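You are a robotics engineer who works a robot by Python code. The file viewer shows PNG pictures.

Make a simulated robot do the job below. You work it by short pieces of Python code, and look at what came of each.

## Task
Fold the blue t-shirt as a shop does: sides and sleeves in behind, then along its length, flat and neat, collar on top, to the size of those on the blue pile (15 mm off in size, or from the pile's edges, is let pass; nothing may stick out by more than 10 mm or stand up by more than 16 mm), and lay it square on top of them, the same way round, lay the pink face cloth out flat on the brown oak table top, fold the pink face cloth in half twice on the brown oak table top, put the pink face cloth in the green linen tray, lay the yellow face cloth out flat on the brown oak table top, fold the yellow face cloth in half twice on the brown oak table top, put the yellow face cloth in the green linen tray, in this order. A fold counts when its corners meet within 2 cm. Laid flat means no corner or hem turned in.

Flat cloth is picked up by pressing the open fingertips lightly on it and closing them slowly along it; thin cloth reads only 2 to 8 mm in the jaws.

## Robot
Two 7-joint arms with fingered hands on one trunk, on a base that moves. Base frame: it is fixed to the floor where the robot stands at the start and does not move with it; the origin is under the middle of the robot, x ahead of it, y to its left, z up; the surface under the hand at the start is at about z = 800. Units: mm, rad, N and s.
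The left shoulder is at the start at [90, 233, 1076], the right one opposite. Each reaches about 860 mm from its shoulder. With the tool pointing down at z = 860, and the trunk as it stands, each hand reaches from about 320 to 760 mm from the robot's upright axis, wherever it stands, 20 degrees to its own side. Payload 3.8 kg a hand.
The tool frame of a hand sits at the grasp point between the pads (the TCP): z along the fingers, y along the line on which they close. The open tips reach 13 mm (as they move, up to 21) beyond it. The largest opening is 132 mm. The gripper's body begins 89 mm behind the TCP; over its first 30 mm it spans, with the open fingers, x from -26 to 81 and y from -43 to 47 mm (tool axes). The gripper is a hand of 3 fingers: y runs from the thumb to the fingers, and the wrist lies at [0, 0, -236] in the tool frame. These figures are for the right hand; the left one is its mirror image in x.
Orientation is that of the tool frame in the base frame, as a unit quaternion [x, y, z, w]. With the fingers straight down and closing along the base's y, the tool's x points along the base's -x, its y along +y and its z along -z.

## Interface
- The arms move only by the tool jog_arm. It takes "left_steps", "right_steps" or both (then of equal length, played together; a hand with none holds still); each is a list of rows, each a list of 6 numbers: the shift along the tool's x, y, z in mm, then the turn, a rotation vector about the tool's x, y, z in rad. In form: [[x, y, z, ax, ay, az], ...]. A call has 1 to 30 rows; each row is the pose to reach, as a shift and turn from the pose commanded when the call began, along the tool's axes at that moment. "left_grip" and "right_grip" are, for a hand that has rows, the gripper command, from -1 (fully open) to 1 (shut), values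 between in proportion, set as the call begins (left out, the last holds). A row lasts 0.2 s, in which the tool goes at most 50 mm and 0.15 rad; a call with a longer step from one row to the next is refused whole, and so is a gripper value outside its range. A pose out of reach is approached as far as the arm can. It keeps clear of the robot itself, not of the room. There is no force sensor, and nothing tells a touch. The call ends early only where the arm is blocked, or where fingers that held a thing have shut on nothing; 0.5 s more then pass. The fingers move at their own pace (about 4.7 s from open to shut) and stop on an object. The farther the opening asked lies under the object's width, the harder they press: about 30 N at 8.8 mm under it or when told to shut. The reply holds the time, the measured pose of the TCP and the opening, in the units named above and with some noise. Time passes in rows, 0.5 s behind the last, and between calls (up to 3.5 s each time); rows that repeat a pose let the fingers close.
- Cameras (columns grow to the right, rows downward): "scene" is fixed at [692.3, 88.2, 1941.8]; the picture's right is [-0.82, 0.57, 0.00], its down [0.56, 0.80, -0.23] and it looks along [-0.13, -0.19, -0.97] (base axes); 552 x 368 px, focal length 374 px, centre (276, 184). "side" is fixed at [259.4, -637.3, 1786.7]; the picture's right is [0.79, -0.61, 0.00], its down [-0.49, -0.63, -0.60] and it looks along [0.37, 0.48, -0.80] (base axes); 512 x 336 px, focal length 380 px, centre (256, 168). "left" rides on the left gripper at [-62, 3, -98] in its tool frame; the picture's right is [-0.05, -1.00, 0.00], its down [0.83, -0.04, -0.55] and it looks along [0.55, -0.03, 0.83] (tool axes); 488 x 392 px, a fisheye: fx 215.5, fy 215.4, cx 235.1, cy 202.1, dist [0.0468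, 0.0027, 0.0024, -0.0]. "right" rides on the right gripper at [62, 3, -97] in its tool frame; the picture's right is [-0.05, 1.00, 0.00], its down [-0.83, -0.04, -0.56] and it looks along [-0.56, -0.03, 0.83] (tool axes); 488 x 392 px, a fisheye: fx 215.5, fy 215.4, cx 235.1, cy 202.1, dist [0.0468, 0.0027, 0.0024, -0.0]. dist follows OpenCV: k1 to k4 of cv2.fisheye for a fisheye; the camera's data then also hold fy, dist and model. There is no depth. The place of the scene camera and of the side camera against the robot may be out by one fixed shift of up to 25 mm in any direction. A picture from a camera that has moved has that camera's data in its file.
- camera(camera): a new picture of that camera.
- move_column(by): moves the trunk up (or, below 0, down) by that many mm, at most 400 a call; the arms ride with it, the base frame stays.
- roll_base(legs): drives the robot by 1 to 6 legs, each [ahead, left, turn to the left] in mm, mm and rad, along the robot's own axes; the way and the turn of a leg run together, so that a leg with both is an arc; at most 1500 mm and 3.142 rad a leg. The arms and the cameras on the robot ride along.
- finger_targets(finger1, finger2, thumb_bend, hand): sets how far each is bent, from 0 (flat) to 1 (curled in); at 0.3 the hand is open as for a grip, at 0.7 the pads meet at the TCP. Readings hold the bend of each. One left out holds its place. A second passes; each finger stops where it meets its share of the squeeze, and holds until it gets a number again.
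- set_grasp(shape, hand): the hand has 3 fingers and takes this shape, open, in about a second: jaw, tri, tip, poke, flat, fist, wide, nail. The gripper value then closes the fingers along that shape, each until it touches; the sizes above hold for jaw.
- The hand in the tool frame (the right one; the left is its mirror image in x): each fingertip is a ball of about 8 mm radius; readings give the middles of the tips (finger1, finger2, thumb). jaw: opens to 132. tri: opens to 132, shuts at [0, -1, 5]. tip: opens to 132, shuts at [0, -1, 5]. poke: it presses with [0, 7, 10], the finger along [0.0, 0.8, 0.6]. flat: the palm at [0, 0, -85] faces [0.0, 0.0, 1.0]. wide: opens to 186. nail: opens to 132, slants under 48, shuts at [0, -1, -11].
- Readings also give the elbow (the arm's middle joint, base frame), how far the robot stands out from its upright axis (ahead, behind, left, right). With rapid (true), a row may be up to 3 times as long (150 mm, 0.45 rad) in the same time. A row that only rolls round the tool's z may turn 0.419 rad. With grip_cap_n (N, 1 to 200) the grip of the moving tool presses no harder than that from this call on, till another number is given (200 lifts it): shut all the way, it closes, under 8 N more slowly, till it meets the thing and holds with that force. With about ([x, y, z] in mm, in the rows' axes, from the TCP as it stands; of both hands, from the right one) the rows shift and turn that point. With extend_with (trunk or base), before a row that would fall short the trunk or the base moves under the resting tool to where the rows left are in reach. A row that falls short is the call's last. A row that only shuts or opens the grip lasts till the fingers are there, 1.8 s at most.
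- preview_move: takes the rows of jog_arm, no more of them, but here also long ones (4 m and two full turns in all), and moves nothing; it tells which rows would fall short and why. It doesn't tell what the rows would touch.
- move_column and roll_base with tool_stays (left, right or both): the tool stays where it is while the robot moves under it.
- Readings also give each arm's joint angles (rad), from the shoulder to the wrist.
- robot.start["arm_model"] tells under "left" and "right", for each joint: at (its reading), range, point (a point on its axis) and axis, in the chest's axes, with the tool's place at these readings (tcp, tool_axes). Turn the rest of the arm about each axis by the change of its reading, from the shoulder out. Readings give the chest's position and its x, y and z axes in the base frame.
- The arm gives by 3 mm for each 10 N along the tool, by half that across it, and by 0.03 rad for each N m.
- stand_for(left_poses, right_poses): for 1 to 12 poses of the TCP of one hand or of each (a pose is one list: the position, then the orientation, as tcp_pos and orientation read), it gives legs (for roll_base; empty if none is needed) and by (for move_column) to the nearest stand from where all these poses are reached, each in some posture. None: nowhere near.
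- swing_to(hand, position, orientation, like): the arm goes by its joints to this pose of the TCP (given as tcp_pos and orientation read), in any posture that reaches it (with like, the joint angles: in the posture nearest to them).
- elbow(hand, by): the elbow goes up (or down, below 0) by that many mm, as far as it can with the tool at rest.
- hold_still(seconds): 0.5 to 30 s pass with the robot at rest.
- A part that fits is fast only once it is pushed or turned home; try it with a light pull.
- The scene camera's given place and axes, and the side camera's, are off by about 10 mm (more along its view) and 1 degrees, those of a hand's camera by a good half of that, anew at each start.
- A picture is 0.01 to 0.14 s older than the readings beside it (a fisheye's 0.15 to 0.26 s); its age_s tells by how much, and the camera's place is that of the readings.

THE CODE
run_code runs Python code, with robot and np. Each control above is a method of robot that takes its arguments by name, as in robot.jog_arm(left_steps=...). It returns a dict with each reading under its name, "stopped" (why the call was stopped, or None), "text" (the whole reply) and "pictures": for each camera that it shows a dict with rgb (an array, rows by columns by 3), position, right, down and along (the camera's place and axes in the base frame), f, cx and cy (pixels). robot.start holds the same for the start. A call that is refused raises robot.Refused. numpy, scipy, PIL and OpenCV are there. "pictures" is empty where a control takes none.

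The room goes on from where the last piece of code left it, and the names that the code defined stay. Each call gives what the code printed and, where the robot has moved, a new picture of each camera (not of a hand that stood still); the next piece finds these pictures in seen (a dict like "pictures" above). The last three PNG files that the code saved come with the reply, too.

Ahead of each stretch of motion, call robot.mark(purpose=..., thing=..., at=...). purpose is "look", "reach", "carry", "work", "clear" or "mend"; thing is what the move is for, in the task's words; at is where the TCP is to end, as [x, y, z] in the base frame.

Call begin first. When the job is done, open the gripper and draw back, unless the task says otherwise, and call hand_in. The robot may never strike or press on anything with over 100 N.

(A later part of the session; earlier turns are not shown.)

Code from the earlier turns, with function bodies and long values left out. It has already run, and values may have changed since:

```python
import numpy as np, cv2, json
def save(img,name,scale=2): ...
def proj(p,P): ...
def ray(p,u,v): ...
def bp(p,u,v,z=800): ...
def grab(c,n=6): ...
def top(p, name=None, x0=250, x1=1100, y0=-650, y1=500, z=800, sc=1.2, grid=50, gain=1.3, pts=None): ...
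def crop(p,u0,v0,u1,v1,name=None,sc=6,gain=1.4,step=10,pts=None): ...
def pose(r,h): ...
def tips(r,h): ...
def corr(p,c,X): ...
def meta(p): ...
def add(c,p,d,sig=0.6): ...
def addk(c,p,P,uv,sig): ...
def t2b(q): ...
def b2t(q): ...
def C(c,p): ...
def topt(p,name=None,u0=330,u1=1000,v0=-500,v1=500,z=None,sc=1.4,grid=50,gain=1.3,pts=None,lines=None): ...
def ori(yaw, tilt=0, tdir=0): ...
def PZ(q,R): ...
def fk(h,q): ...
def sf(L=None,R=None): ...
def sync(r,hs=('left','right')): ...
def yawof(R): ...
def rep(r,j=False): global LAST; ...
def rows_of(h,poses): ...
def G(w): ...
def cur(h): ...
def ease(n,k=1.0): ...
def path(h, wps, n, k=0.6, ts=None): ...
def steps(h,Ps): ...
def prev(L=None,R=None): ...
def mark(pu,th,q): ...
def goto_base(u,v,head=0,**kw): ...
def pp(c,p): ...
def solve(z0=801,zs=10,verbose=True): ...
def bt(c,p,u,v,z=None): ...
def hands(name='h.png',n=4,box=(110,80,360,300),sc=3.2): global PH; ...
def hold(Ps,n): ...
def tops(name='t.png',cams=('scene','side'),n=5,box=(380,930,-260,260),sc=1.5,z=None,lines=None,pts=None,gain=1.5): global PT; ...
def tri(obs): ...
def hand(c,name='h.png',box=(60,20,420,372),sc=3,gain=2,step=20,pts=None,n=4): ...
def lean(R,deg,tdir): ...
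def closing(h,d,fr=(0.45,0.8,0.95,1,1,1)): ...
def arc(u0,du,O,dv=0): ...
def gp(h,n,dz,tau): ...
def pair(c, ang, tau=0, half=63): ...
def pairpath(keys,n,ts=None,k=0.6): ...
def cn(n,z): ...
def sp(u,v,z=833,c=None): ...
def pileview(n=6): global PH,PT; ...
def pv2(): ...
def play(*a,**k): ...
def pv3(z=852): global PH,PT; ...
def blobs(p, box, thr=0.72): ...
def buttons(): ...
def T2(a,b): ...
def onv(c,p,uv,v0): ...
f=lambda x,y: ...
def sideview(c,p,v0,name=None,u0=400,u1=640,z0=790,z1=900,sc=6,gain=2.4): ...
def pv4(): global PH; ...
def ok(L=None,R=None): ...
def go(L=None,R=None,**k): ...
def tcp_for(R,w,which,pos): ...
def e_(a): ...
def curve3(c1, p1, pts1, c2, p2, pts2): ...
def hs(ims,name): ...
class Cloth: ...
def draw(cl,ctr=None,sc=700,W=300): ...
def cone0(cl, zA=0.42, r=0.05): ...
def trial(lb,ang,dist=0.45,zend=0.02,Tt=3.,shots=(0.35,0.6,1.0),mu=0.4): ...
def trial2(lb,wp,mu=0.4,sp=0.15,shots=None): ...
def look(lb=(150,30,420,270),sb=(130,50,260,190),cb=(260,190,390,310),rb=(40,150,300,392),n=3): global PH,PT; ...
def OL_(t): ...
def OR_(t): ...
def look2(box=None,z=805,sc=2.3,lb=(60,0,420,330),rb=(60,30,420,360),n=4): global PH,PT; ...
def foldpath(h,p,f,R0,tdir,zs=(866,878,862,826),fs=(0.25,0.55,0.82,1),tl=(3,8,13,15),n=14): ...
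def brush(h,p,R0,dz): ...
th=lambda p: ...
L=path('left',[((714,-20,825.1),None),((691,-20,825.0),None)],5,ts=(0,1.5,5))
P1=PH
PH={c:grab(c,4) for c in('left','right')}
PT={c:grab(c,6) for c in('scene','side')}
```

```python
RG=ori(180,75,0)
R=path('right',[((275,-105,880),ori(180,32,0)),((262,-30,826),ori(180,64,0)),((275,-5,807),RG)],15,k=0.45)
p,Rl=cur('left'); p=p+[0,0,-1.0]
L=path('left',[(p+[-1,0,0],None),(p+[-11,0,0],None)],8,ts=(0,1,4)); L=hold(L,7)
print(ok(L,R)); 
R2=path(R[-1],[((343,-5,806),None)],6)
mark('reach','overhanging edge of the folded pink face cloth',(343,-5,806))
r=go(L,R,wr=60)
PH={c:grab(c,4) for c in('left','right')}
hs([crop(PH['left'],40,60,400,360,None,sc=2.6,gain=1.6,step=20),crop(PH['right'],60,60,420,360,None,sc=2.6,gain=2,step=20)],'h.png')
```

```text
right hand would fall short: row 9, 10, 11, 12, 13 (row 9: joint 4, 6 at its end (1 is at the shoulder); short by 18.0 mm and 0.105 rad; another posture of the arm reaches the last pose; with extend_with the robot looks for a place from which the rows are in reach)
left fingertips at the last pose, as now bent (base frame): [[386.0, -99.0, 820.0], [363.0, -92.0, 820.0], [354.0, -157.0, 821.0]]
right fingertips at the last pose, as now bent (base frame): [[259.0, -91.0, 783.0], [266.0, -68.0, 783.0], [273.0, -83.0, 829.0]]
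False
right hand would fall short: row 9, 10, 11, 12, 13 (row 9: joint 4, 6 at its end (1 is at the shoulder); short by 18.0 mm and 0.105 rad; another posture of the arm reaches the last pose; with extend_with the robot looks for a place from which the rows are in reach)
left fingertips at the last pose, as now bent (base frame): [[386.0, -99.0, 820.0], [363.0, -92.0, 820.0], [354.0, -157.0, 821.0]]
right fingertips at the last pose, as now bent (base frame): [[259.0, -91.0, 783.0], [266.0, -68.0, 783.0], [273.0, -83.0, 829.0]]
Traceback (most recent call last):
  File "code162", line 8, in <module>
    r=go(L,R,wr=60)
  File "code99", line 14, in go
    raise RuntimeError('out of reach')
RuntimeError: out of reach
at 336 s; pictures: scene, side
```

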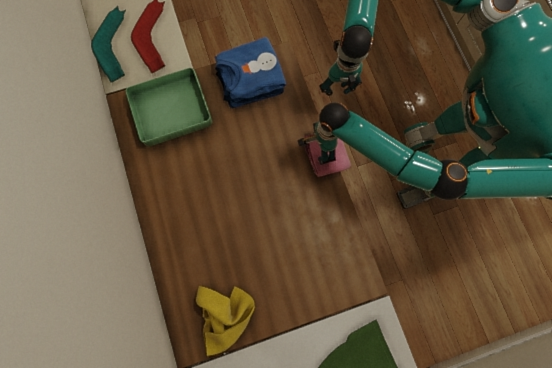

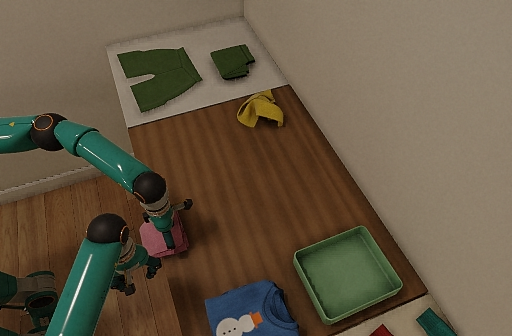

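```python
R=path('right',[((285,-90,885),ori(180,13,0)),((275,-25,838),ori(180,36,0)),((278,-5,815),ori(180,56,0)),((282,-5,807),RG)],15,k=0.45)
print(ok(L,R))
R2=path(R[-1],[((343,-5,806),None)],6)
print(ok(hold(L,6),R+R2))
print([p.round(0) for p,_ in R])
```

```text
True
True
[array([ 299., -137.,  901.]), array([ 293., -120.,  896.]), array([ 288., -102.,  890.]), array([284., -84., 882.]), array([280., -64., 870.]), array([277., -44., 855.]), array([275., -28., 841.]), array([275., -18., 831.]), array([276.,  -9., 822.]), array([278.,  -5., 816.]), array([279.,  -5., 812.]), array([280.,  -5., 810.]), array([281.,  -5., 808.]), array([281.,  -5., 807.]), array([282.,  -5., 807.])]
at 336 s; pictures: scene, side
```

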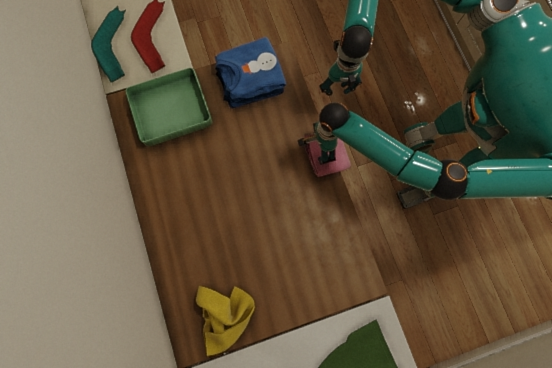

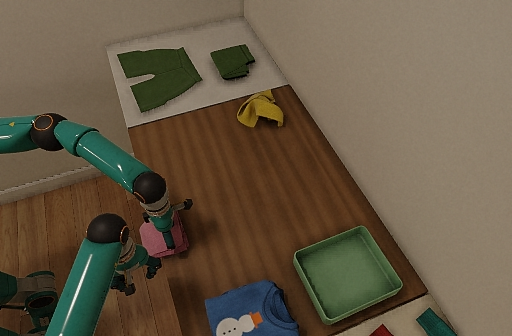

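```python
mark('reach','overhanging edge of the folded pink face cloth',(343,-5,806))
r=go(L,R,wr=60)
PH={c:grab(c,4) for c in('left','right')}
hs([crop(PH['left'],40,60,400,360,None,sc=2.6,gain=1.6,step=20),crop(PH['right'],60,60,420,360,None,sc=2.6,gain=2,step=20)],'h.png')
```

```text
left uvz [385.9 -20.2 826.7] err [1.5 0.8 1.5] rot err 0.002 yaw 87.7 w 47.3 tips y [ 31.8  31.9 -33.4] z [6.3 5.7 3.7]
right uvz [283.   -4.7 806.7] err [ 1.   0.3 -0.3] rot err 0.003 yaw 179.9 w 59.7 tips y [ 38.6  38.1 -38.3] z [4.9 4.8 4.1]
t 339.9 base [-196.9   60.8] head -0.5 chest [-154.5   59.2 1067.6]
at 340 s; pictures: scene, right, left, side, h.png
```

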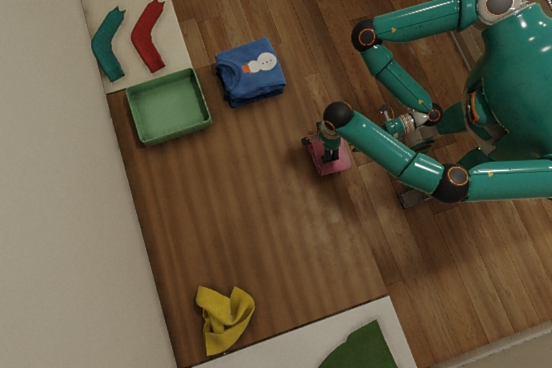

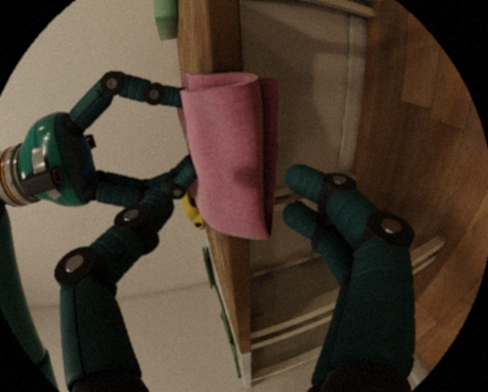

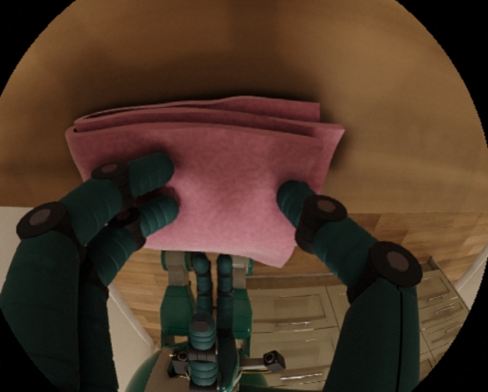

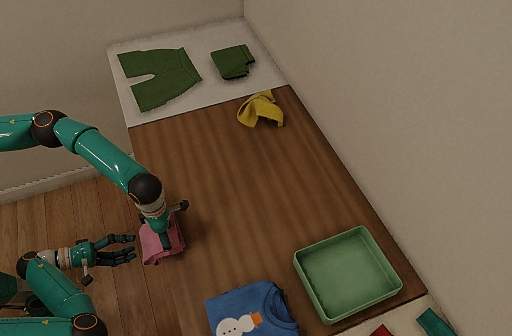

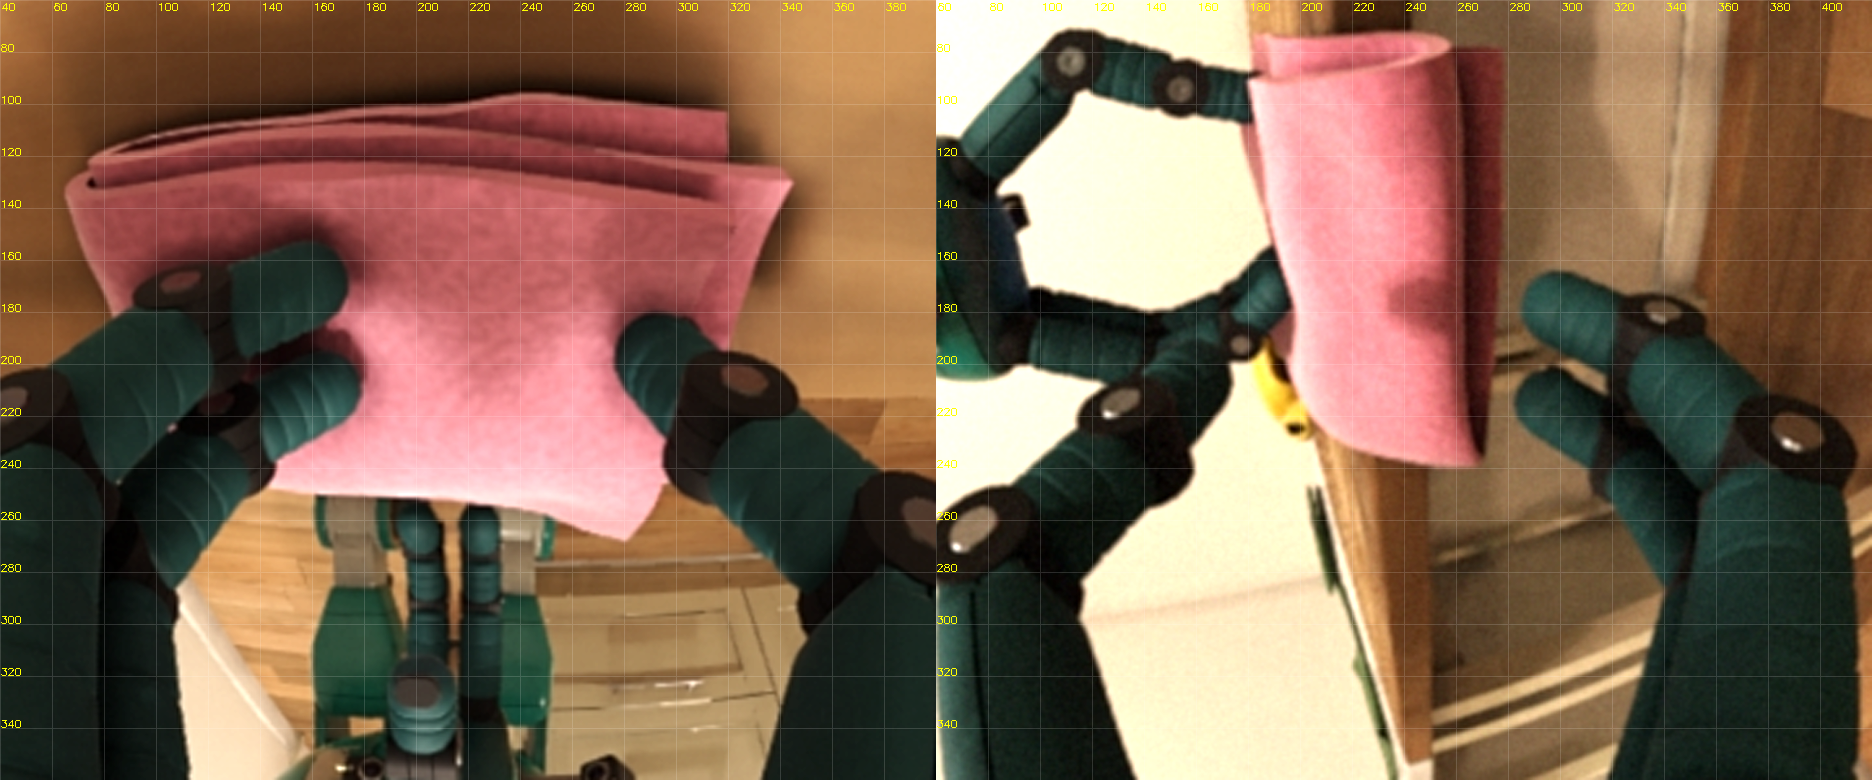

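```python
pc=C('right',PH['right']); o=b2t(pc['position']); print(o)
def ray(c,p,px):
    q=C(c,p); o=b2t(q['position'])
    for z in (o[2]-50,o[2]+50):
        a=bt(c,p,*px,z); d=a-o
        if np.linalg.norm(proj(q,t2b(a))-px)<1: return o,d/np.linalg.norm(d)
def at_u(c,p,px,u):
    o,d=ray(c,p,np.array(px,float)); return o+d*(u-o[0])/d[0]
for px in((278,79),(277,130),(276,160),(274,200),(270,235),(257,76),(262,160)):
    print(px,[at_u('right',PH['right'],px,u).round(0) for u in(310,320,330,340)])
for px in((208,20),(240,20),(240,60),(250,260),(226,260),(207,232),(180,60)):
    print('edge',px,[at_u('right',PH['right'],px,u).round(0) for u in(350,356,362)])
print(T2((281,267),(256,77)))
```

```text
[190.6 -68.4 825.3]
Traceback (most recent call last):
  File "code2", line 22, in bp
    d=ray(p,u,v); return p['position']+d*(z-p['position'][2])/d[2]
  File "code165", line 3, in ray
    q=C(c,p); o=b2t(q['position'])
  File "code6", line 7, in C
    def C(c,p): return corr(p,c,CX)
                       ~~~~^^^^^^^^
  File "code5", line 4, in corr
    q=dict(p); d=X[c]
TypeError: 'numpy.float64' object is not iterable
at 340 s; pictures: none, as the robot has not moved
```

```python
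import linecache
src=''.join(linecache.getlines('code2')); exec(src[src.index('def ray'):src.index('def bp')])
def at_ax(c,p,px,val,ax=0):
    q=C(c,p); o=b2t(q['position']); d=b2t(ray(q,*px)); return o+d*(val-o[ax])/d[ax]
for px in((278,79),(277,130),(276,160),(274,200),(270,235),(257,76),(262,160)):
    print(px,[at_ax('right',PH['right'],px,u).round(0) for u in(310,320,330,340)])
for px in((208,20),(240,20),(240,60),(250,260),(226,260),(207,232),(180,60)):
    print('edge',px,[at_ax('right',PH['right'],px,u).round(0) for u in(350,356,362)])
print(T2((281,267),(256,77)))
```

```text
(278, 79) [array([310., -65., 767.]), array([320., -64., 762.]), array([330., -64., 757.]), array([340., -64., 752.])]
(277, 130) [array([310., -34., 767.]), array([320., -31., 762.]), array([330., -28., 758.]), array([340., -25., 753.])]
(276, 160) [array([310., -13., 767.]), array([320.,  -9., 763.]), array([330.,  -4., 758.]), array([340.,   1., 753.])]
(274, 200) [array([310.,  18., 768.]), array([320.,  25., 763.]), array([330.,  32., 758.]), array([340.,  40., 753.])]
(270, 235) [array([310.,  52., 770.]), array([320.,  62., 765.]), array([330.,  72., 760.]), array([340.,  82., 756.])]
(257, 76) [array([310., -67., 780.]), array([320., -66., 776.]), array([330., -66., 772.]), array([340., -66., 768.])]
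(262, 160) [array([310., -15., 777.]), array([320., -10., 773.]), array([330.,  -6., 769.]), array([340.,  -1., 765.])]
edge (208, 20) [array([ 350., -108.,  797.]), array([ 356., -109.,  796.]), array([ 362., -111.,  795.])]
edge (240, 20) [array([ 350., -108.,  775.]), array([ 356., -109.,  773.]), array([ 362., -110.,  771.])]
edge (240, 60) [array([350., -78., 777.]), array([356., -79., 775.]), array([362., -79., 773.])]
edge (250, 260) [array([350., 125., 774.]), array([356., 132., 773.]), array([362., 139., 771.])]
edge (226, 260) [array([350., 114., 802.]), array([356., 121., 802.]), array([362., 128., 801.])]
edge (207, 232) [array([350.,  68., 817.]), array([356.,  73., 817.]), array([362.,  78., 817.])]
edge (180, 60) [array([350., -82., 818.]), array([356., -82., 818.]), array([362., -82., 818.])]
[288.3 -67.1 788.5]
at 340 s; pictures: none, as the robot has not moved
```

```python
R=path('right',[((298,-10,794),None),((348,-13,792.5),None)],8,ts=(0,3.5,8))
mark('reach','overhanging edge of the folded pink face cloth',R[-1][0])
r=go(None,R,wr=80)
PH={c:grab(c,3) for c in('left','right')}
hs([crop(PH['left'],40,60,400,360,None,sc=2.6,gain=1.6,step=20),crop(PH['right'],60,0,420,360,None,sc=2.6,gain=2,step=20)],'h.png')
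```

```text
left uvz [385.8 -20.3 826.5] err [1.4 0.7 1.3] rot err 0.004 yaw 87.7 w 47.5 tips y [ 32.3  31.9 -33.4] z [4.9 5.7 3.7]
right uvz [348.7 -12.4 792.3] err [ 0.7  0.6 -0.2] rot err 0.003 yaw 179.9 w 77.9 tips y [ 47.2  47.6 -49.2] z [5.5 5.1 4.6]
t 342.0 base [-196.9   60.8] head -0.5 chest [-154.5   59.1 1067.6]
at 342 s; pictures: scene, right, side, h.png
```

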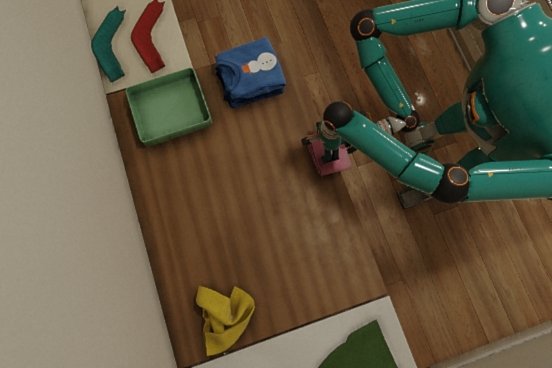

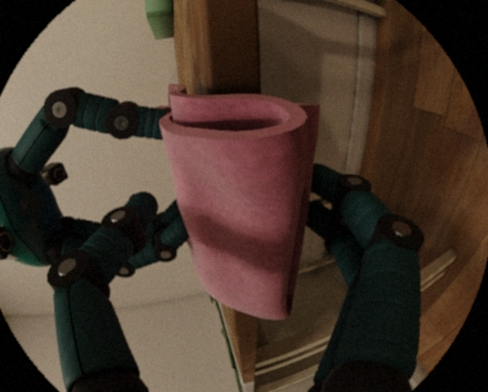

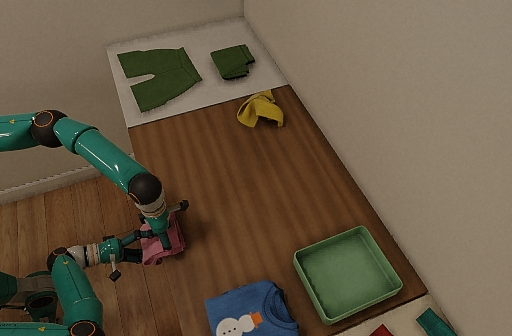

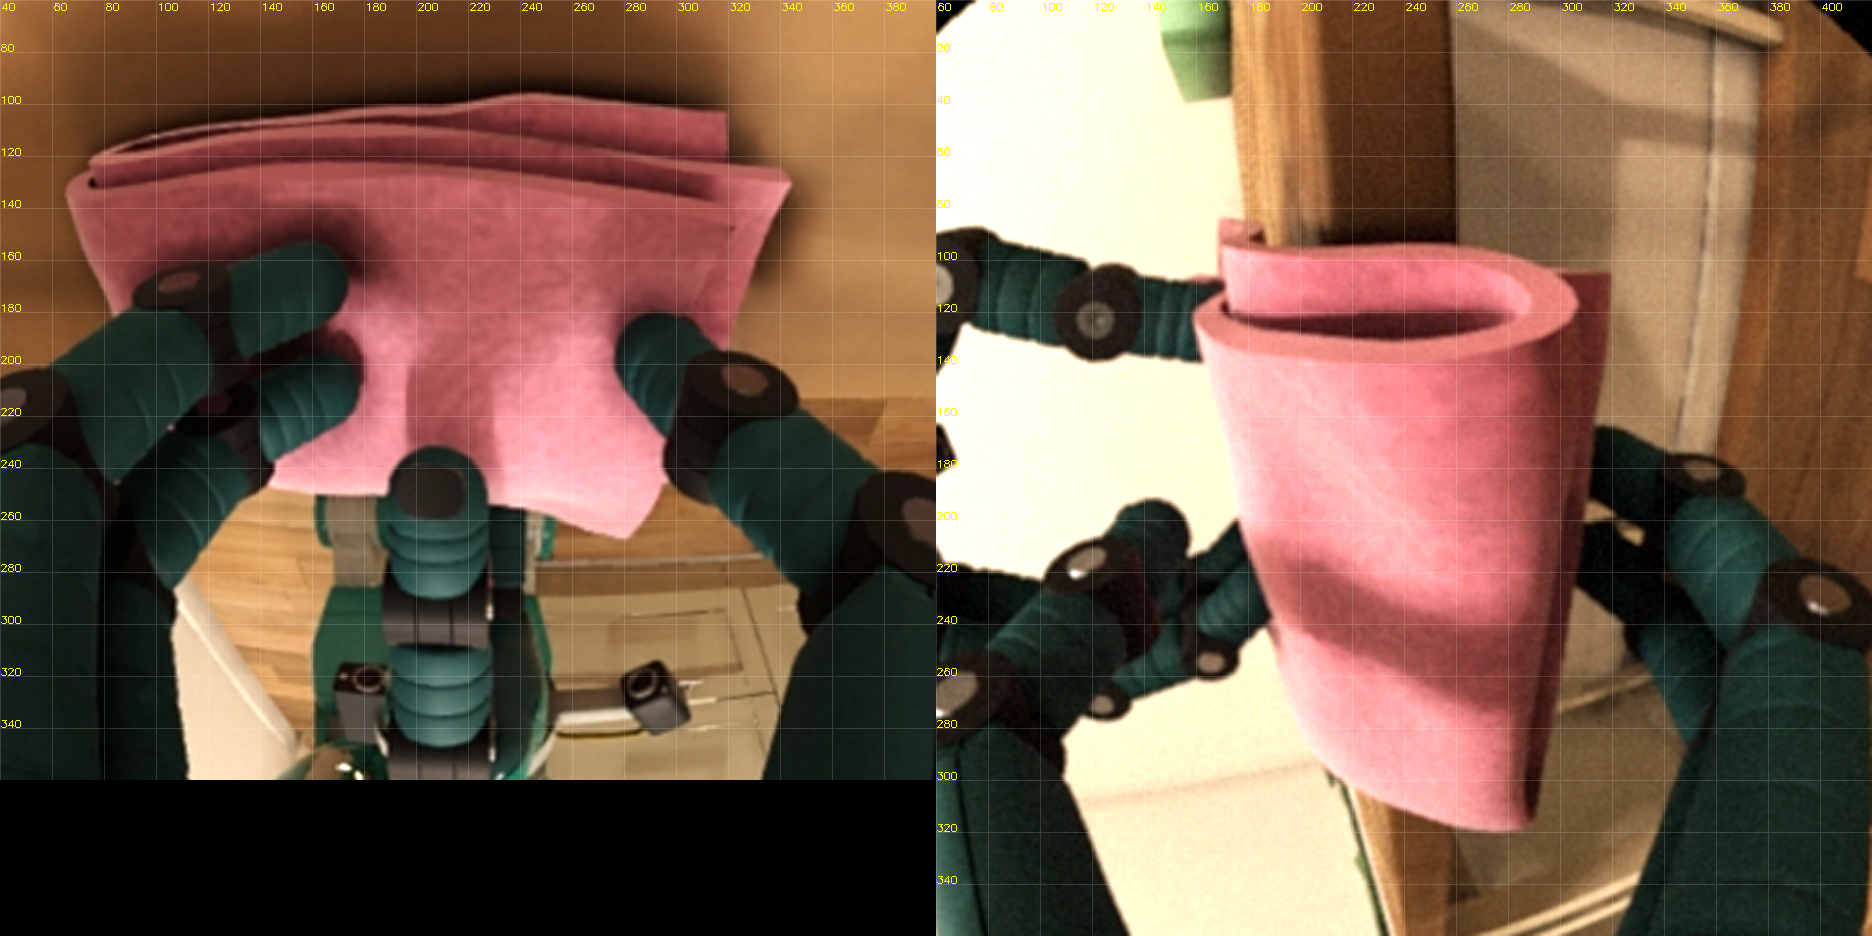

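```python
R=closing('right',(-11,0,16),fr=(.1,.22,.34,.46,.58,.7,.8,.9,.97,1,1,1,1,1))
mark('reach','grip the folded pink face cloth',R[-1][0])
r=go(None,R,wr=0,grip_cap_n=12)
PH={c:grab(c,3) for c in('left','right')}
hs([crop(PH['left'],40,60,400,360,None,sc=2.6,gain=1.6,step=20),crop(PH['right'],60,0,420,392,None,sc=2.4,gain=2,step=20)],'h.png')
```

```text
left uvz [385.9 -20.3 826.6] err [1.5 0.7 1.4] rot err 0.004 yaw 87.7 w 46.5 tips y [ 32.3  31.9 -32.6] z [4.9 5.2 5.5]
right uvz [337.9 -12.4 808. ] err [ 0.9  0.6 -0.5] rot err 0.003 yaw -179.9 w 5.5 tips y [ 11.3  12.  -20.8] z [8.6 8.2 6.4]
t 345.3 base [-196.9   60.8] head -0.5 chest [-154.5   59.1 1067.6]
at 346 s; pictures: scene, right, side, h.png
```

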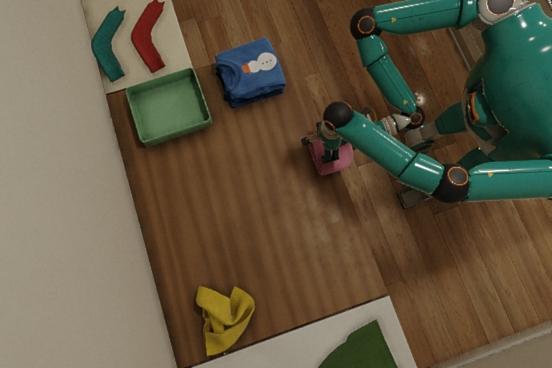

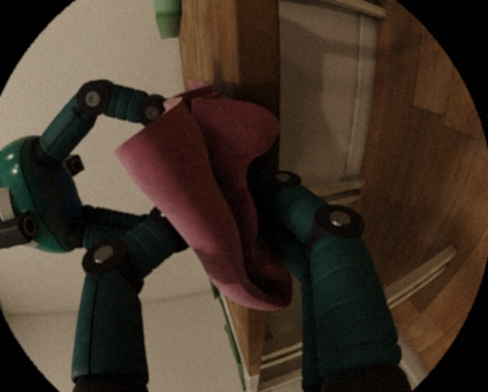

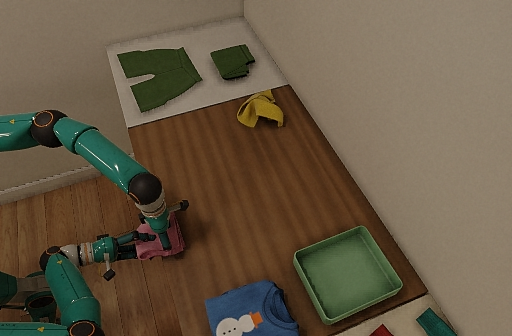

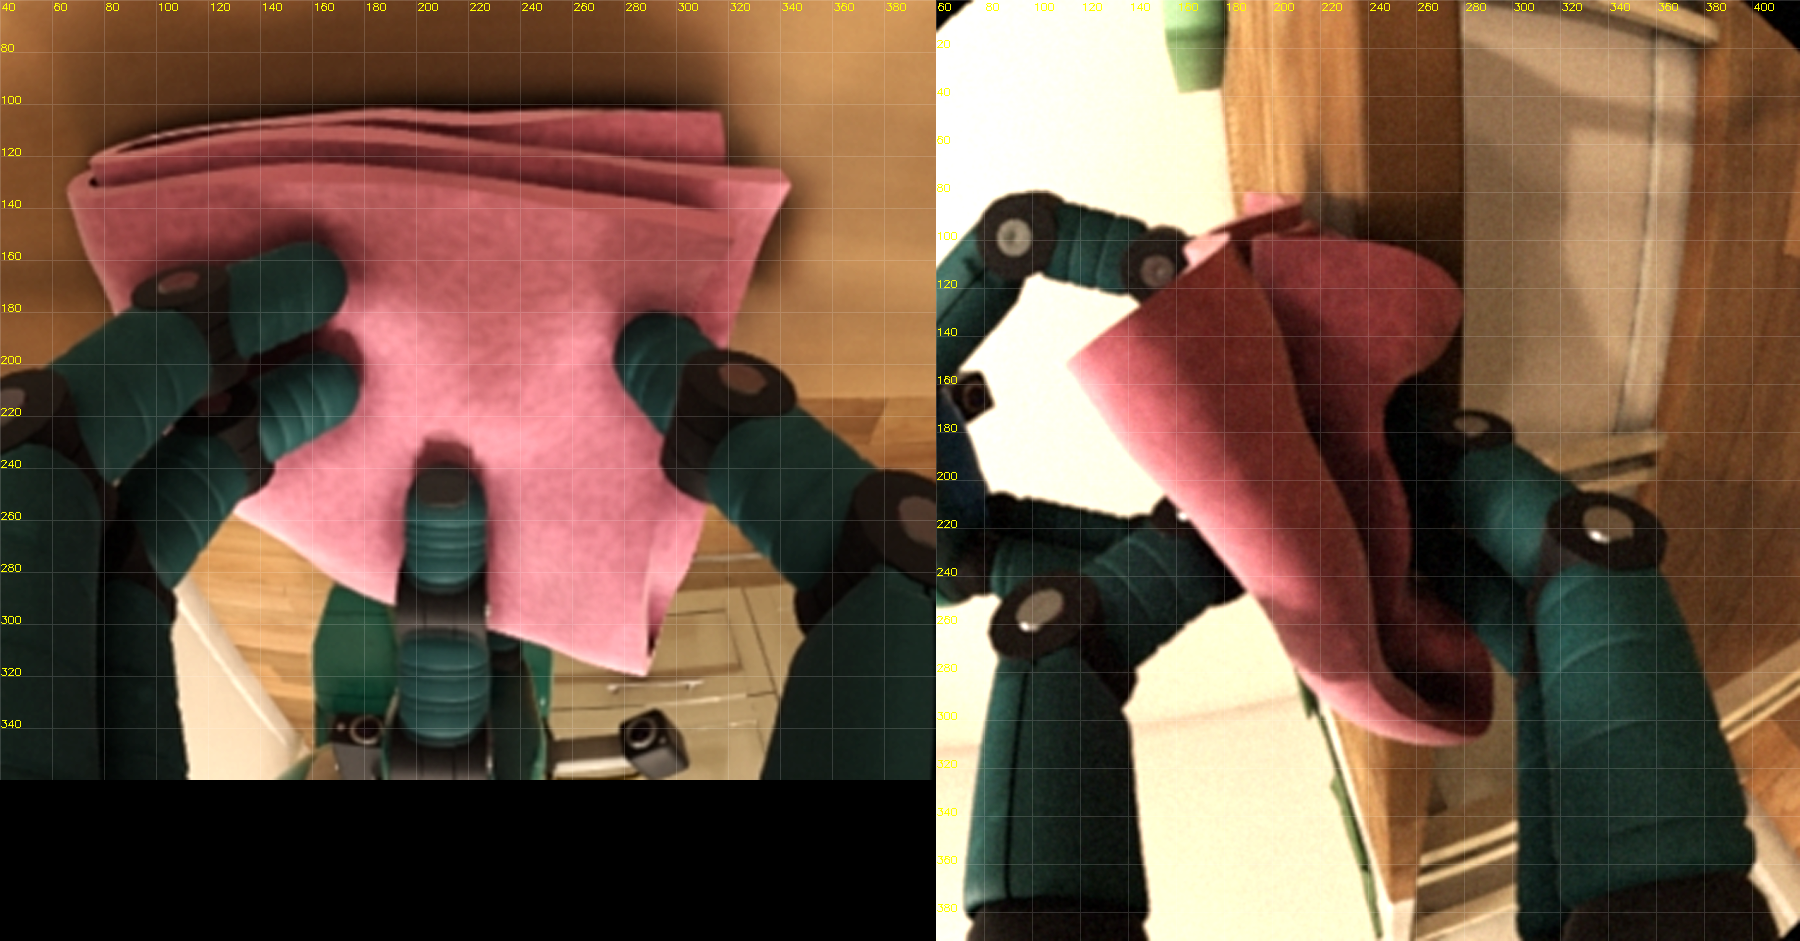

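```python
pl,Rl=cur('left'); pr,Rr=cur('right')
L=path('left',[(pl+[6,8,45],None),((430,110,945),ori(92,0,0)),((470,230,965),ori(95,8,0))],14,k=0.4)
R=[(pr,Rr)]*4+path('right',[(pr+[4,0,40],None),((385,-50,945),ori(180,68,0))],10)
print(ok(L,R))
mark('carry','folded pink face cloth',(765,-290,840))
r=go(L,R)
PH={c:grab(c,3) for c in('left','right')}; PT={c:grab(c,5) for c in('scene','side')}
hs([crop(PH['right'],60,0,420,392,None,sc=2.4,gain=2,step=20),crop(PT['side'],100,170,200,270,None,sc=8,gain=1.8,step=10)],'h.png')
```

```text
True
left uvz [470.9 229.4 965.4] err [ 0.9 -0.6  0.4] rot err 0.001 yaw 94.9 w 47.9 tips y [ 32.3  32.6 -32.3] z [4.9 5.2 4.5]
right uvz [385.4 -50.  945.4] err [ 0.4 -0.   0.4] rot err 0.004 yaw -179.8 w 6.8 tips y [ 10.2  10.8 -15.9] z [6.8 6.  4. ]
t 349.7 base [-196.9   60.8] head -0.5 chest [-154.3   59.1 1067.6]
at 350 s; pictures: scene, right, left, side, h.png
```

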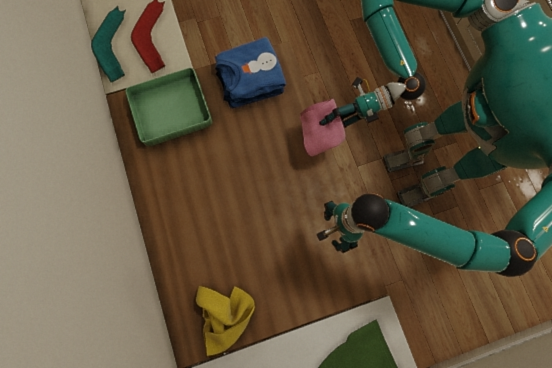

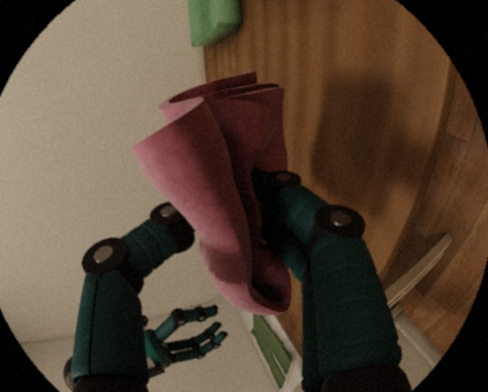

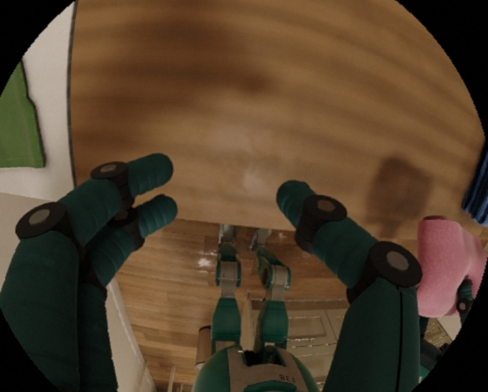

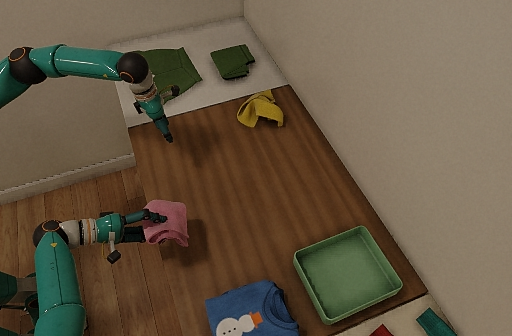

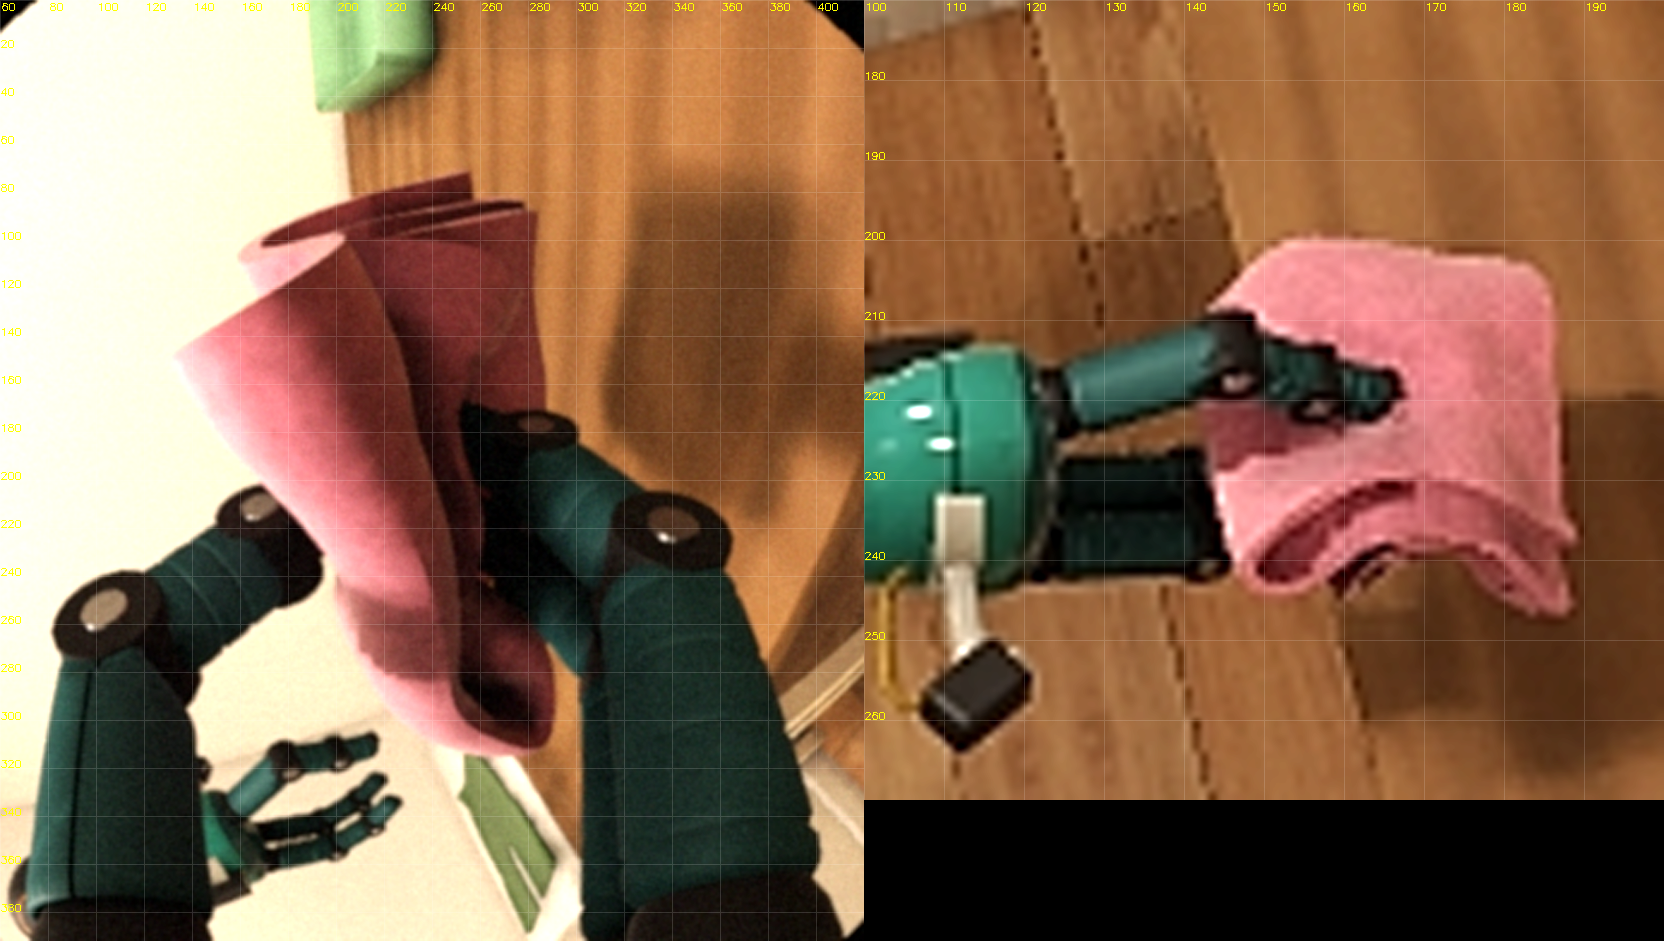

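```python
PT={c:grab(c,16) for c in('scene','side')}
hs([topt(C(c,PT[c]),None,700,940,220,470,z=812,sc=3.7,grid=20,gain=1.35) for c in('scene','side')],'t.png')
hs([topt(C(c,PT[c]),None,660,950,-430,-160,z=849,sc=3.2,grid=20,gain=1.35) for c in('scene','side')],'h.png')
```

```text
at 350 s; pictures: t.png, h.png
```

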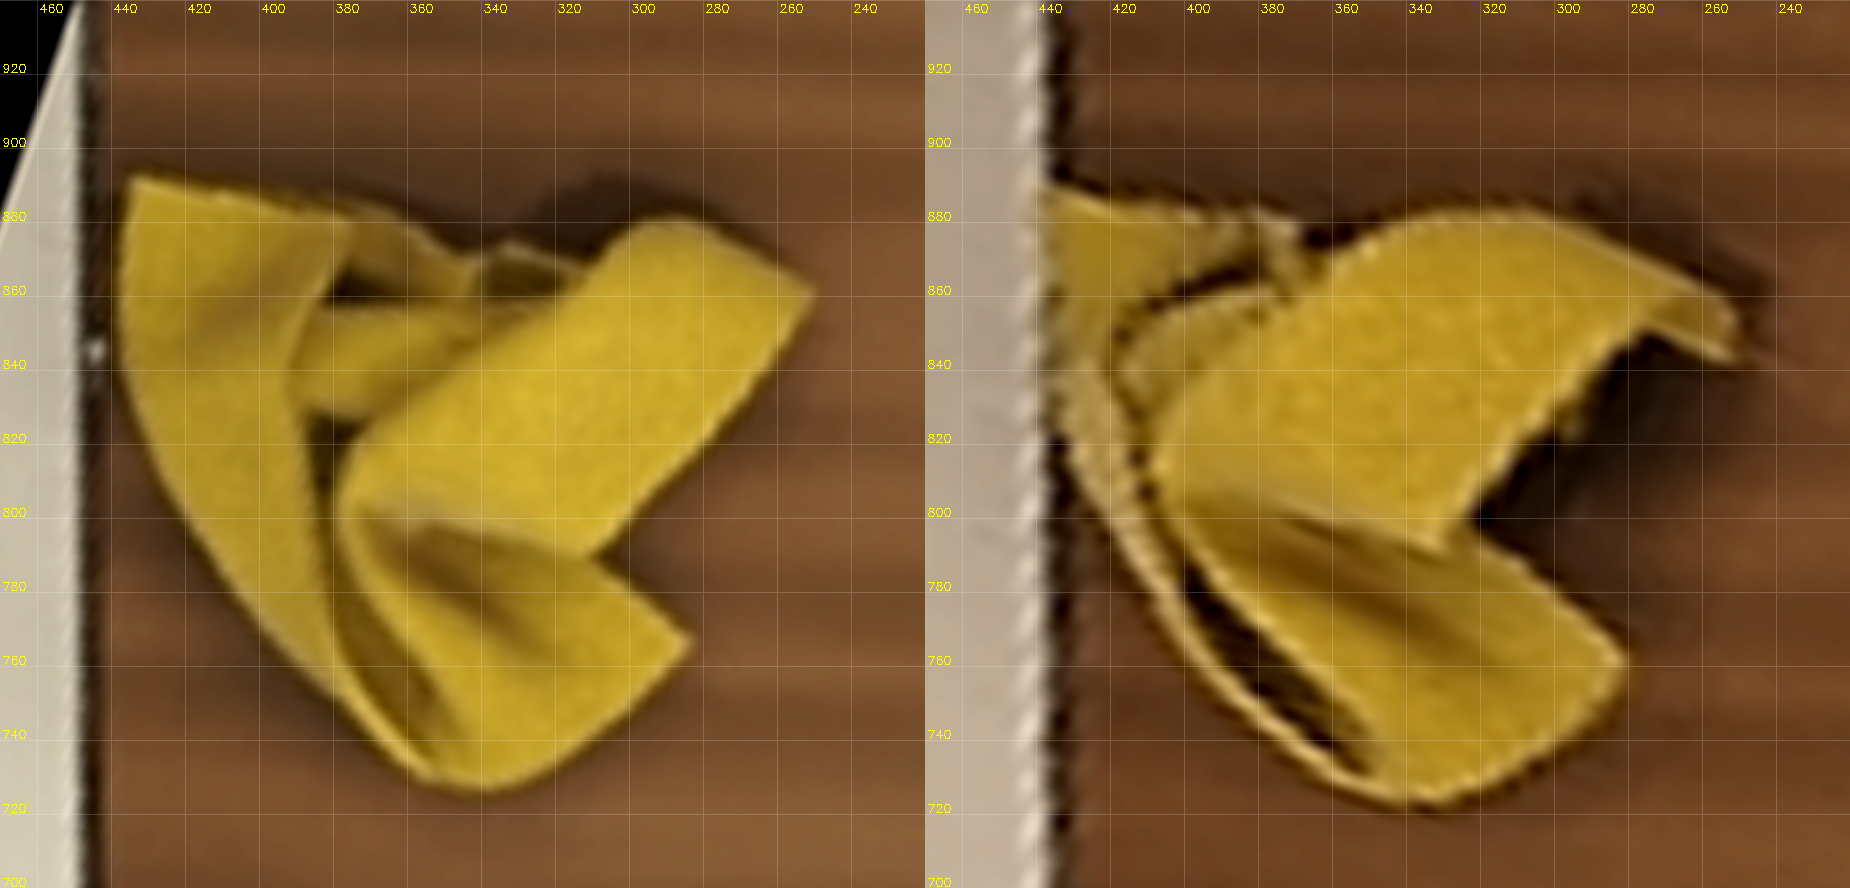

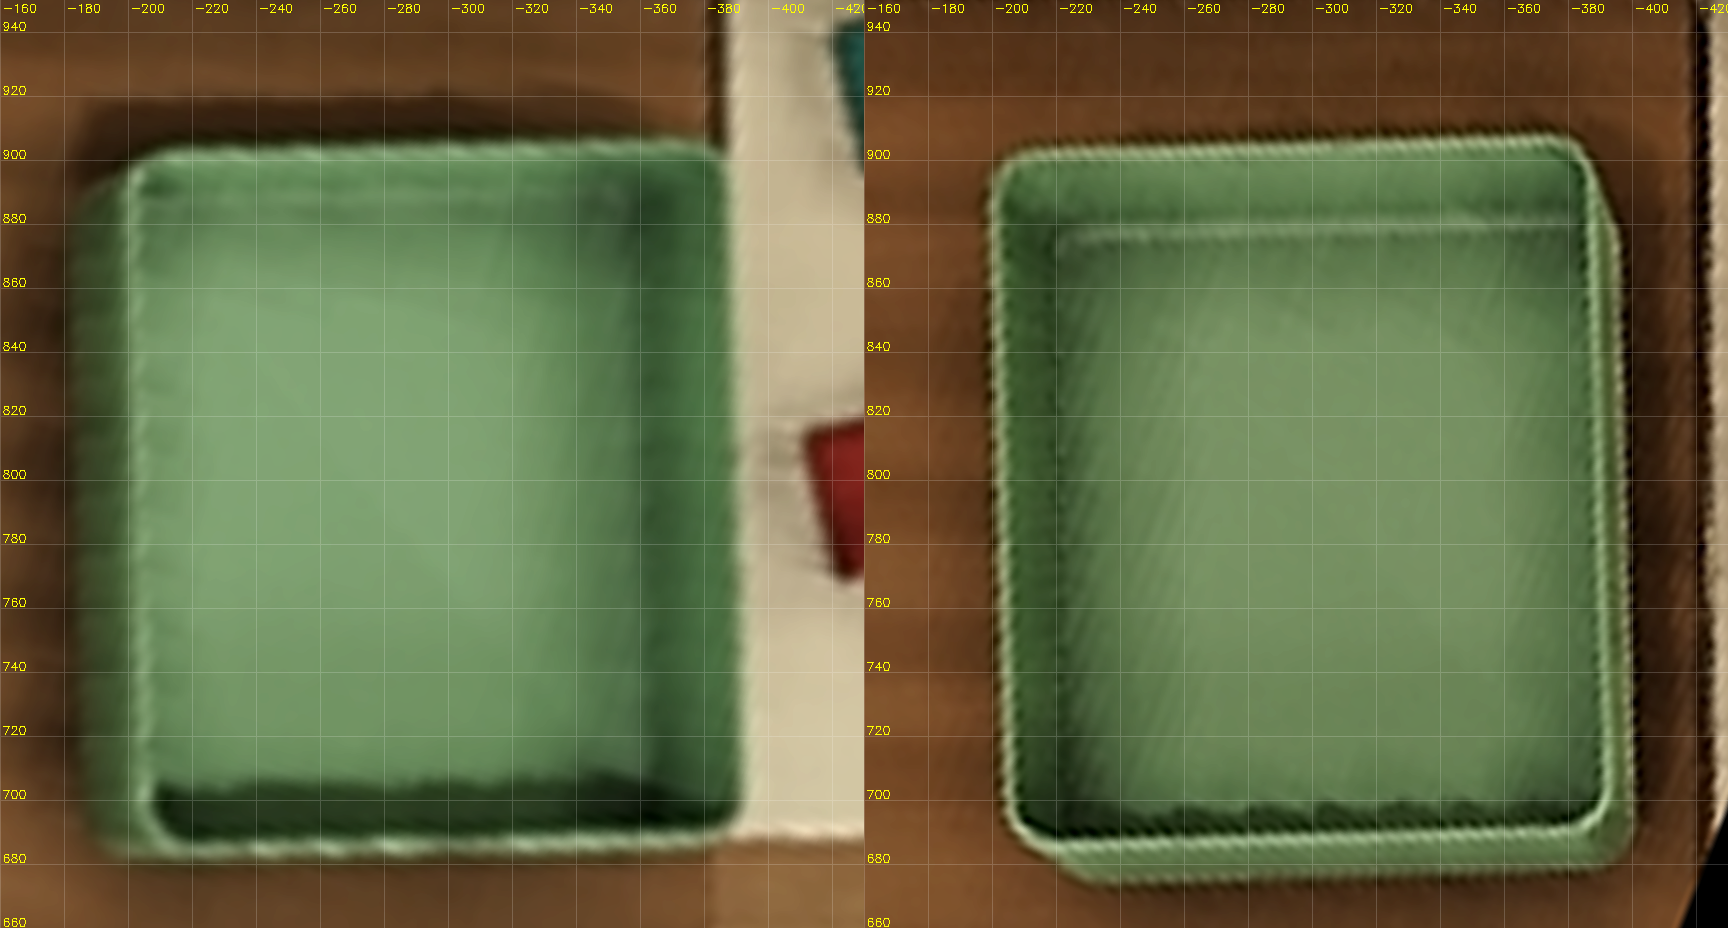

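```python
mark('carry','folded pink face cloth to the green linen tray',(770,-297,845))
r=goto_base(188,185,head=-0.4)
PH={c:grab(c,5) for c in('left','right')}; PT={c:grab(c,5) for c in('scene','side')}
hs([crop(PH['left'],80,20,400,300,None,sc=3.2,gain=1.6,step=20),crop(PH['right'],60,0,420,392,None,sc=2.3,gain=2,step=20)],'h.png')
```

```text
left uvz [849.4 359.1 964.9] err [0. 0. 0.] rot err 0.000 yaw 95.4 w 47.9 tips y [ 32.3  32.6 -32.3] z [4.9 5.2 4.5]
   q [2.18, 0.91, -1.4, 1.09, -1.45, 1.59, -0.81] elbow [ 569.2  520.7 1156. ]
right uvz [766.9  79.7 944.7] err [0. 0. 0.] rot err 0.000 yaw -179.2 w 6.8 tips y [ 10.2  10.8 -15.9] z [6.8 6.  4. ]
   q [1.9, 1.05, -1.45, 2.31, 0.32, -1.6, -1.37] elbow [ 550.3 -216.4 1088.2]
t 352.8 base [182.4 180.2] head -0.0 chest [ 226.1  183.5 1067.5]
at 353 s; pictures: scene, right, left, side, h.png
```

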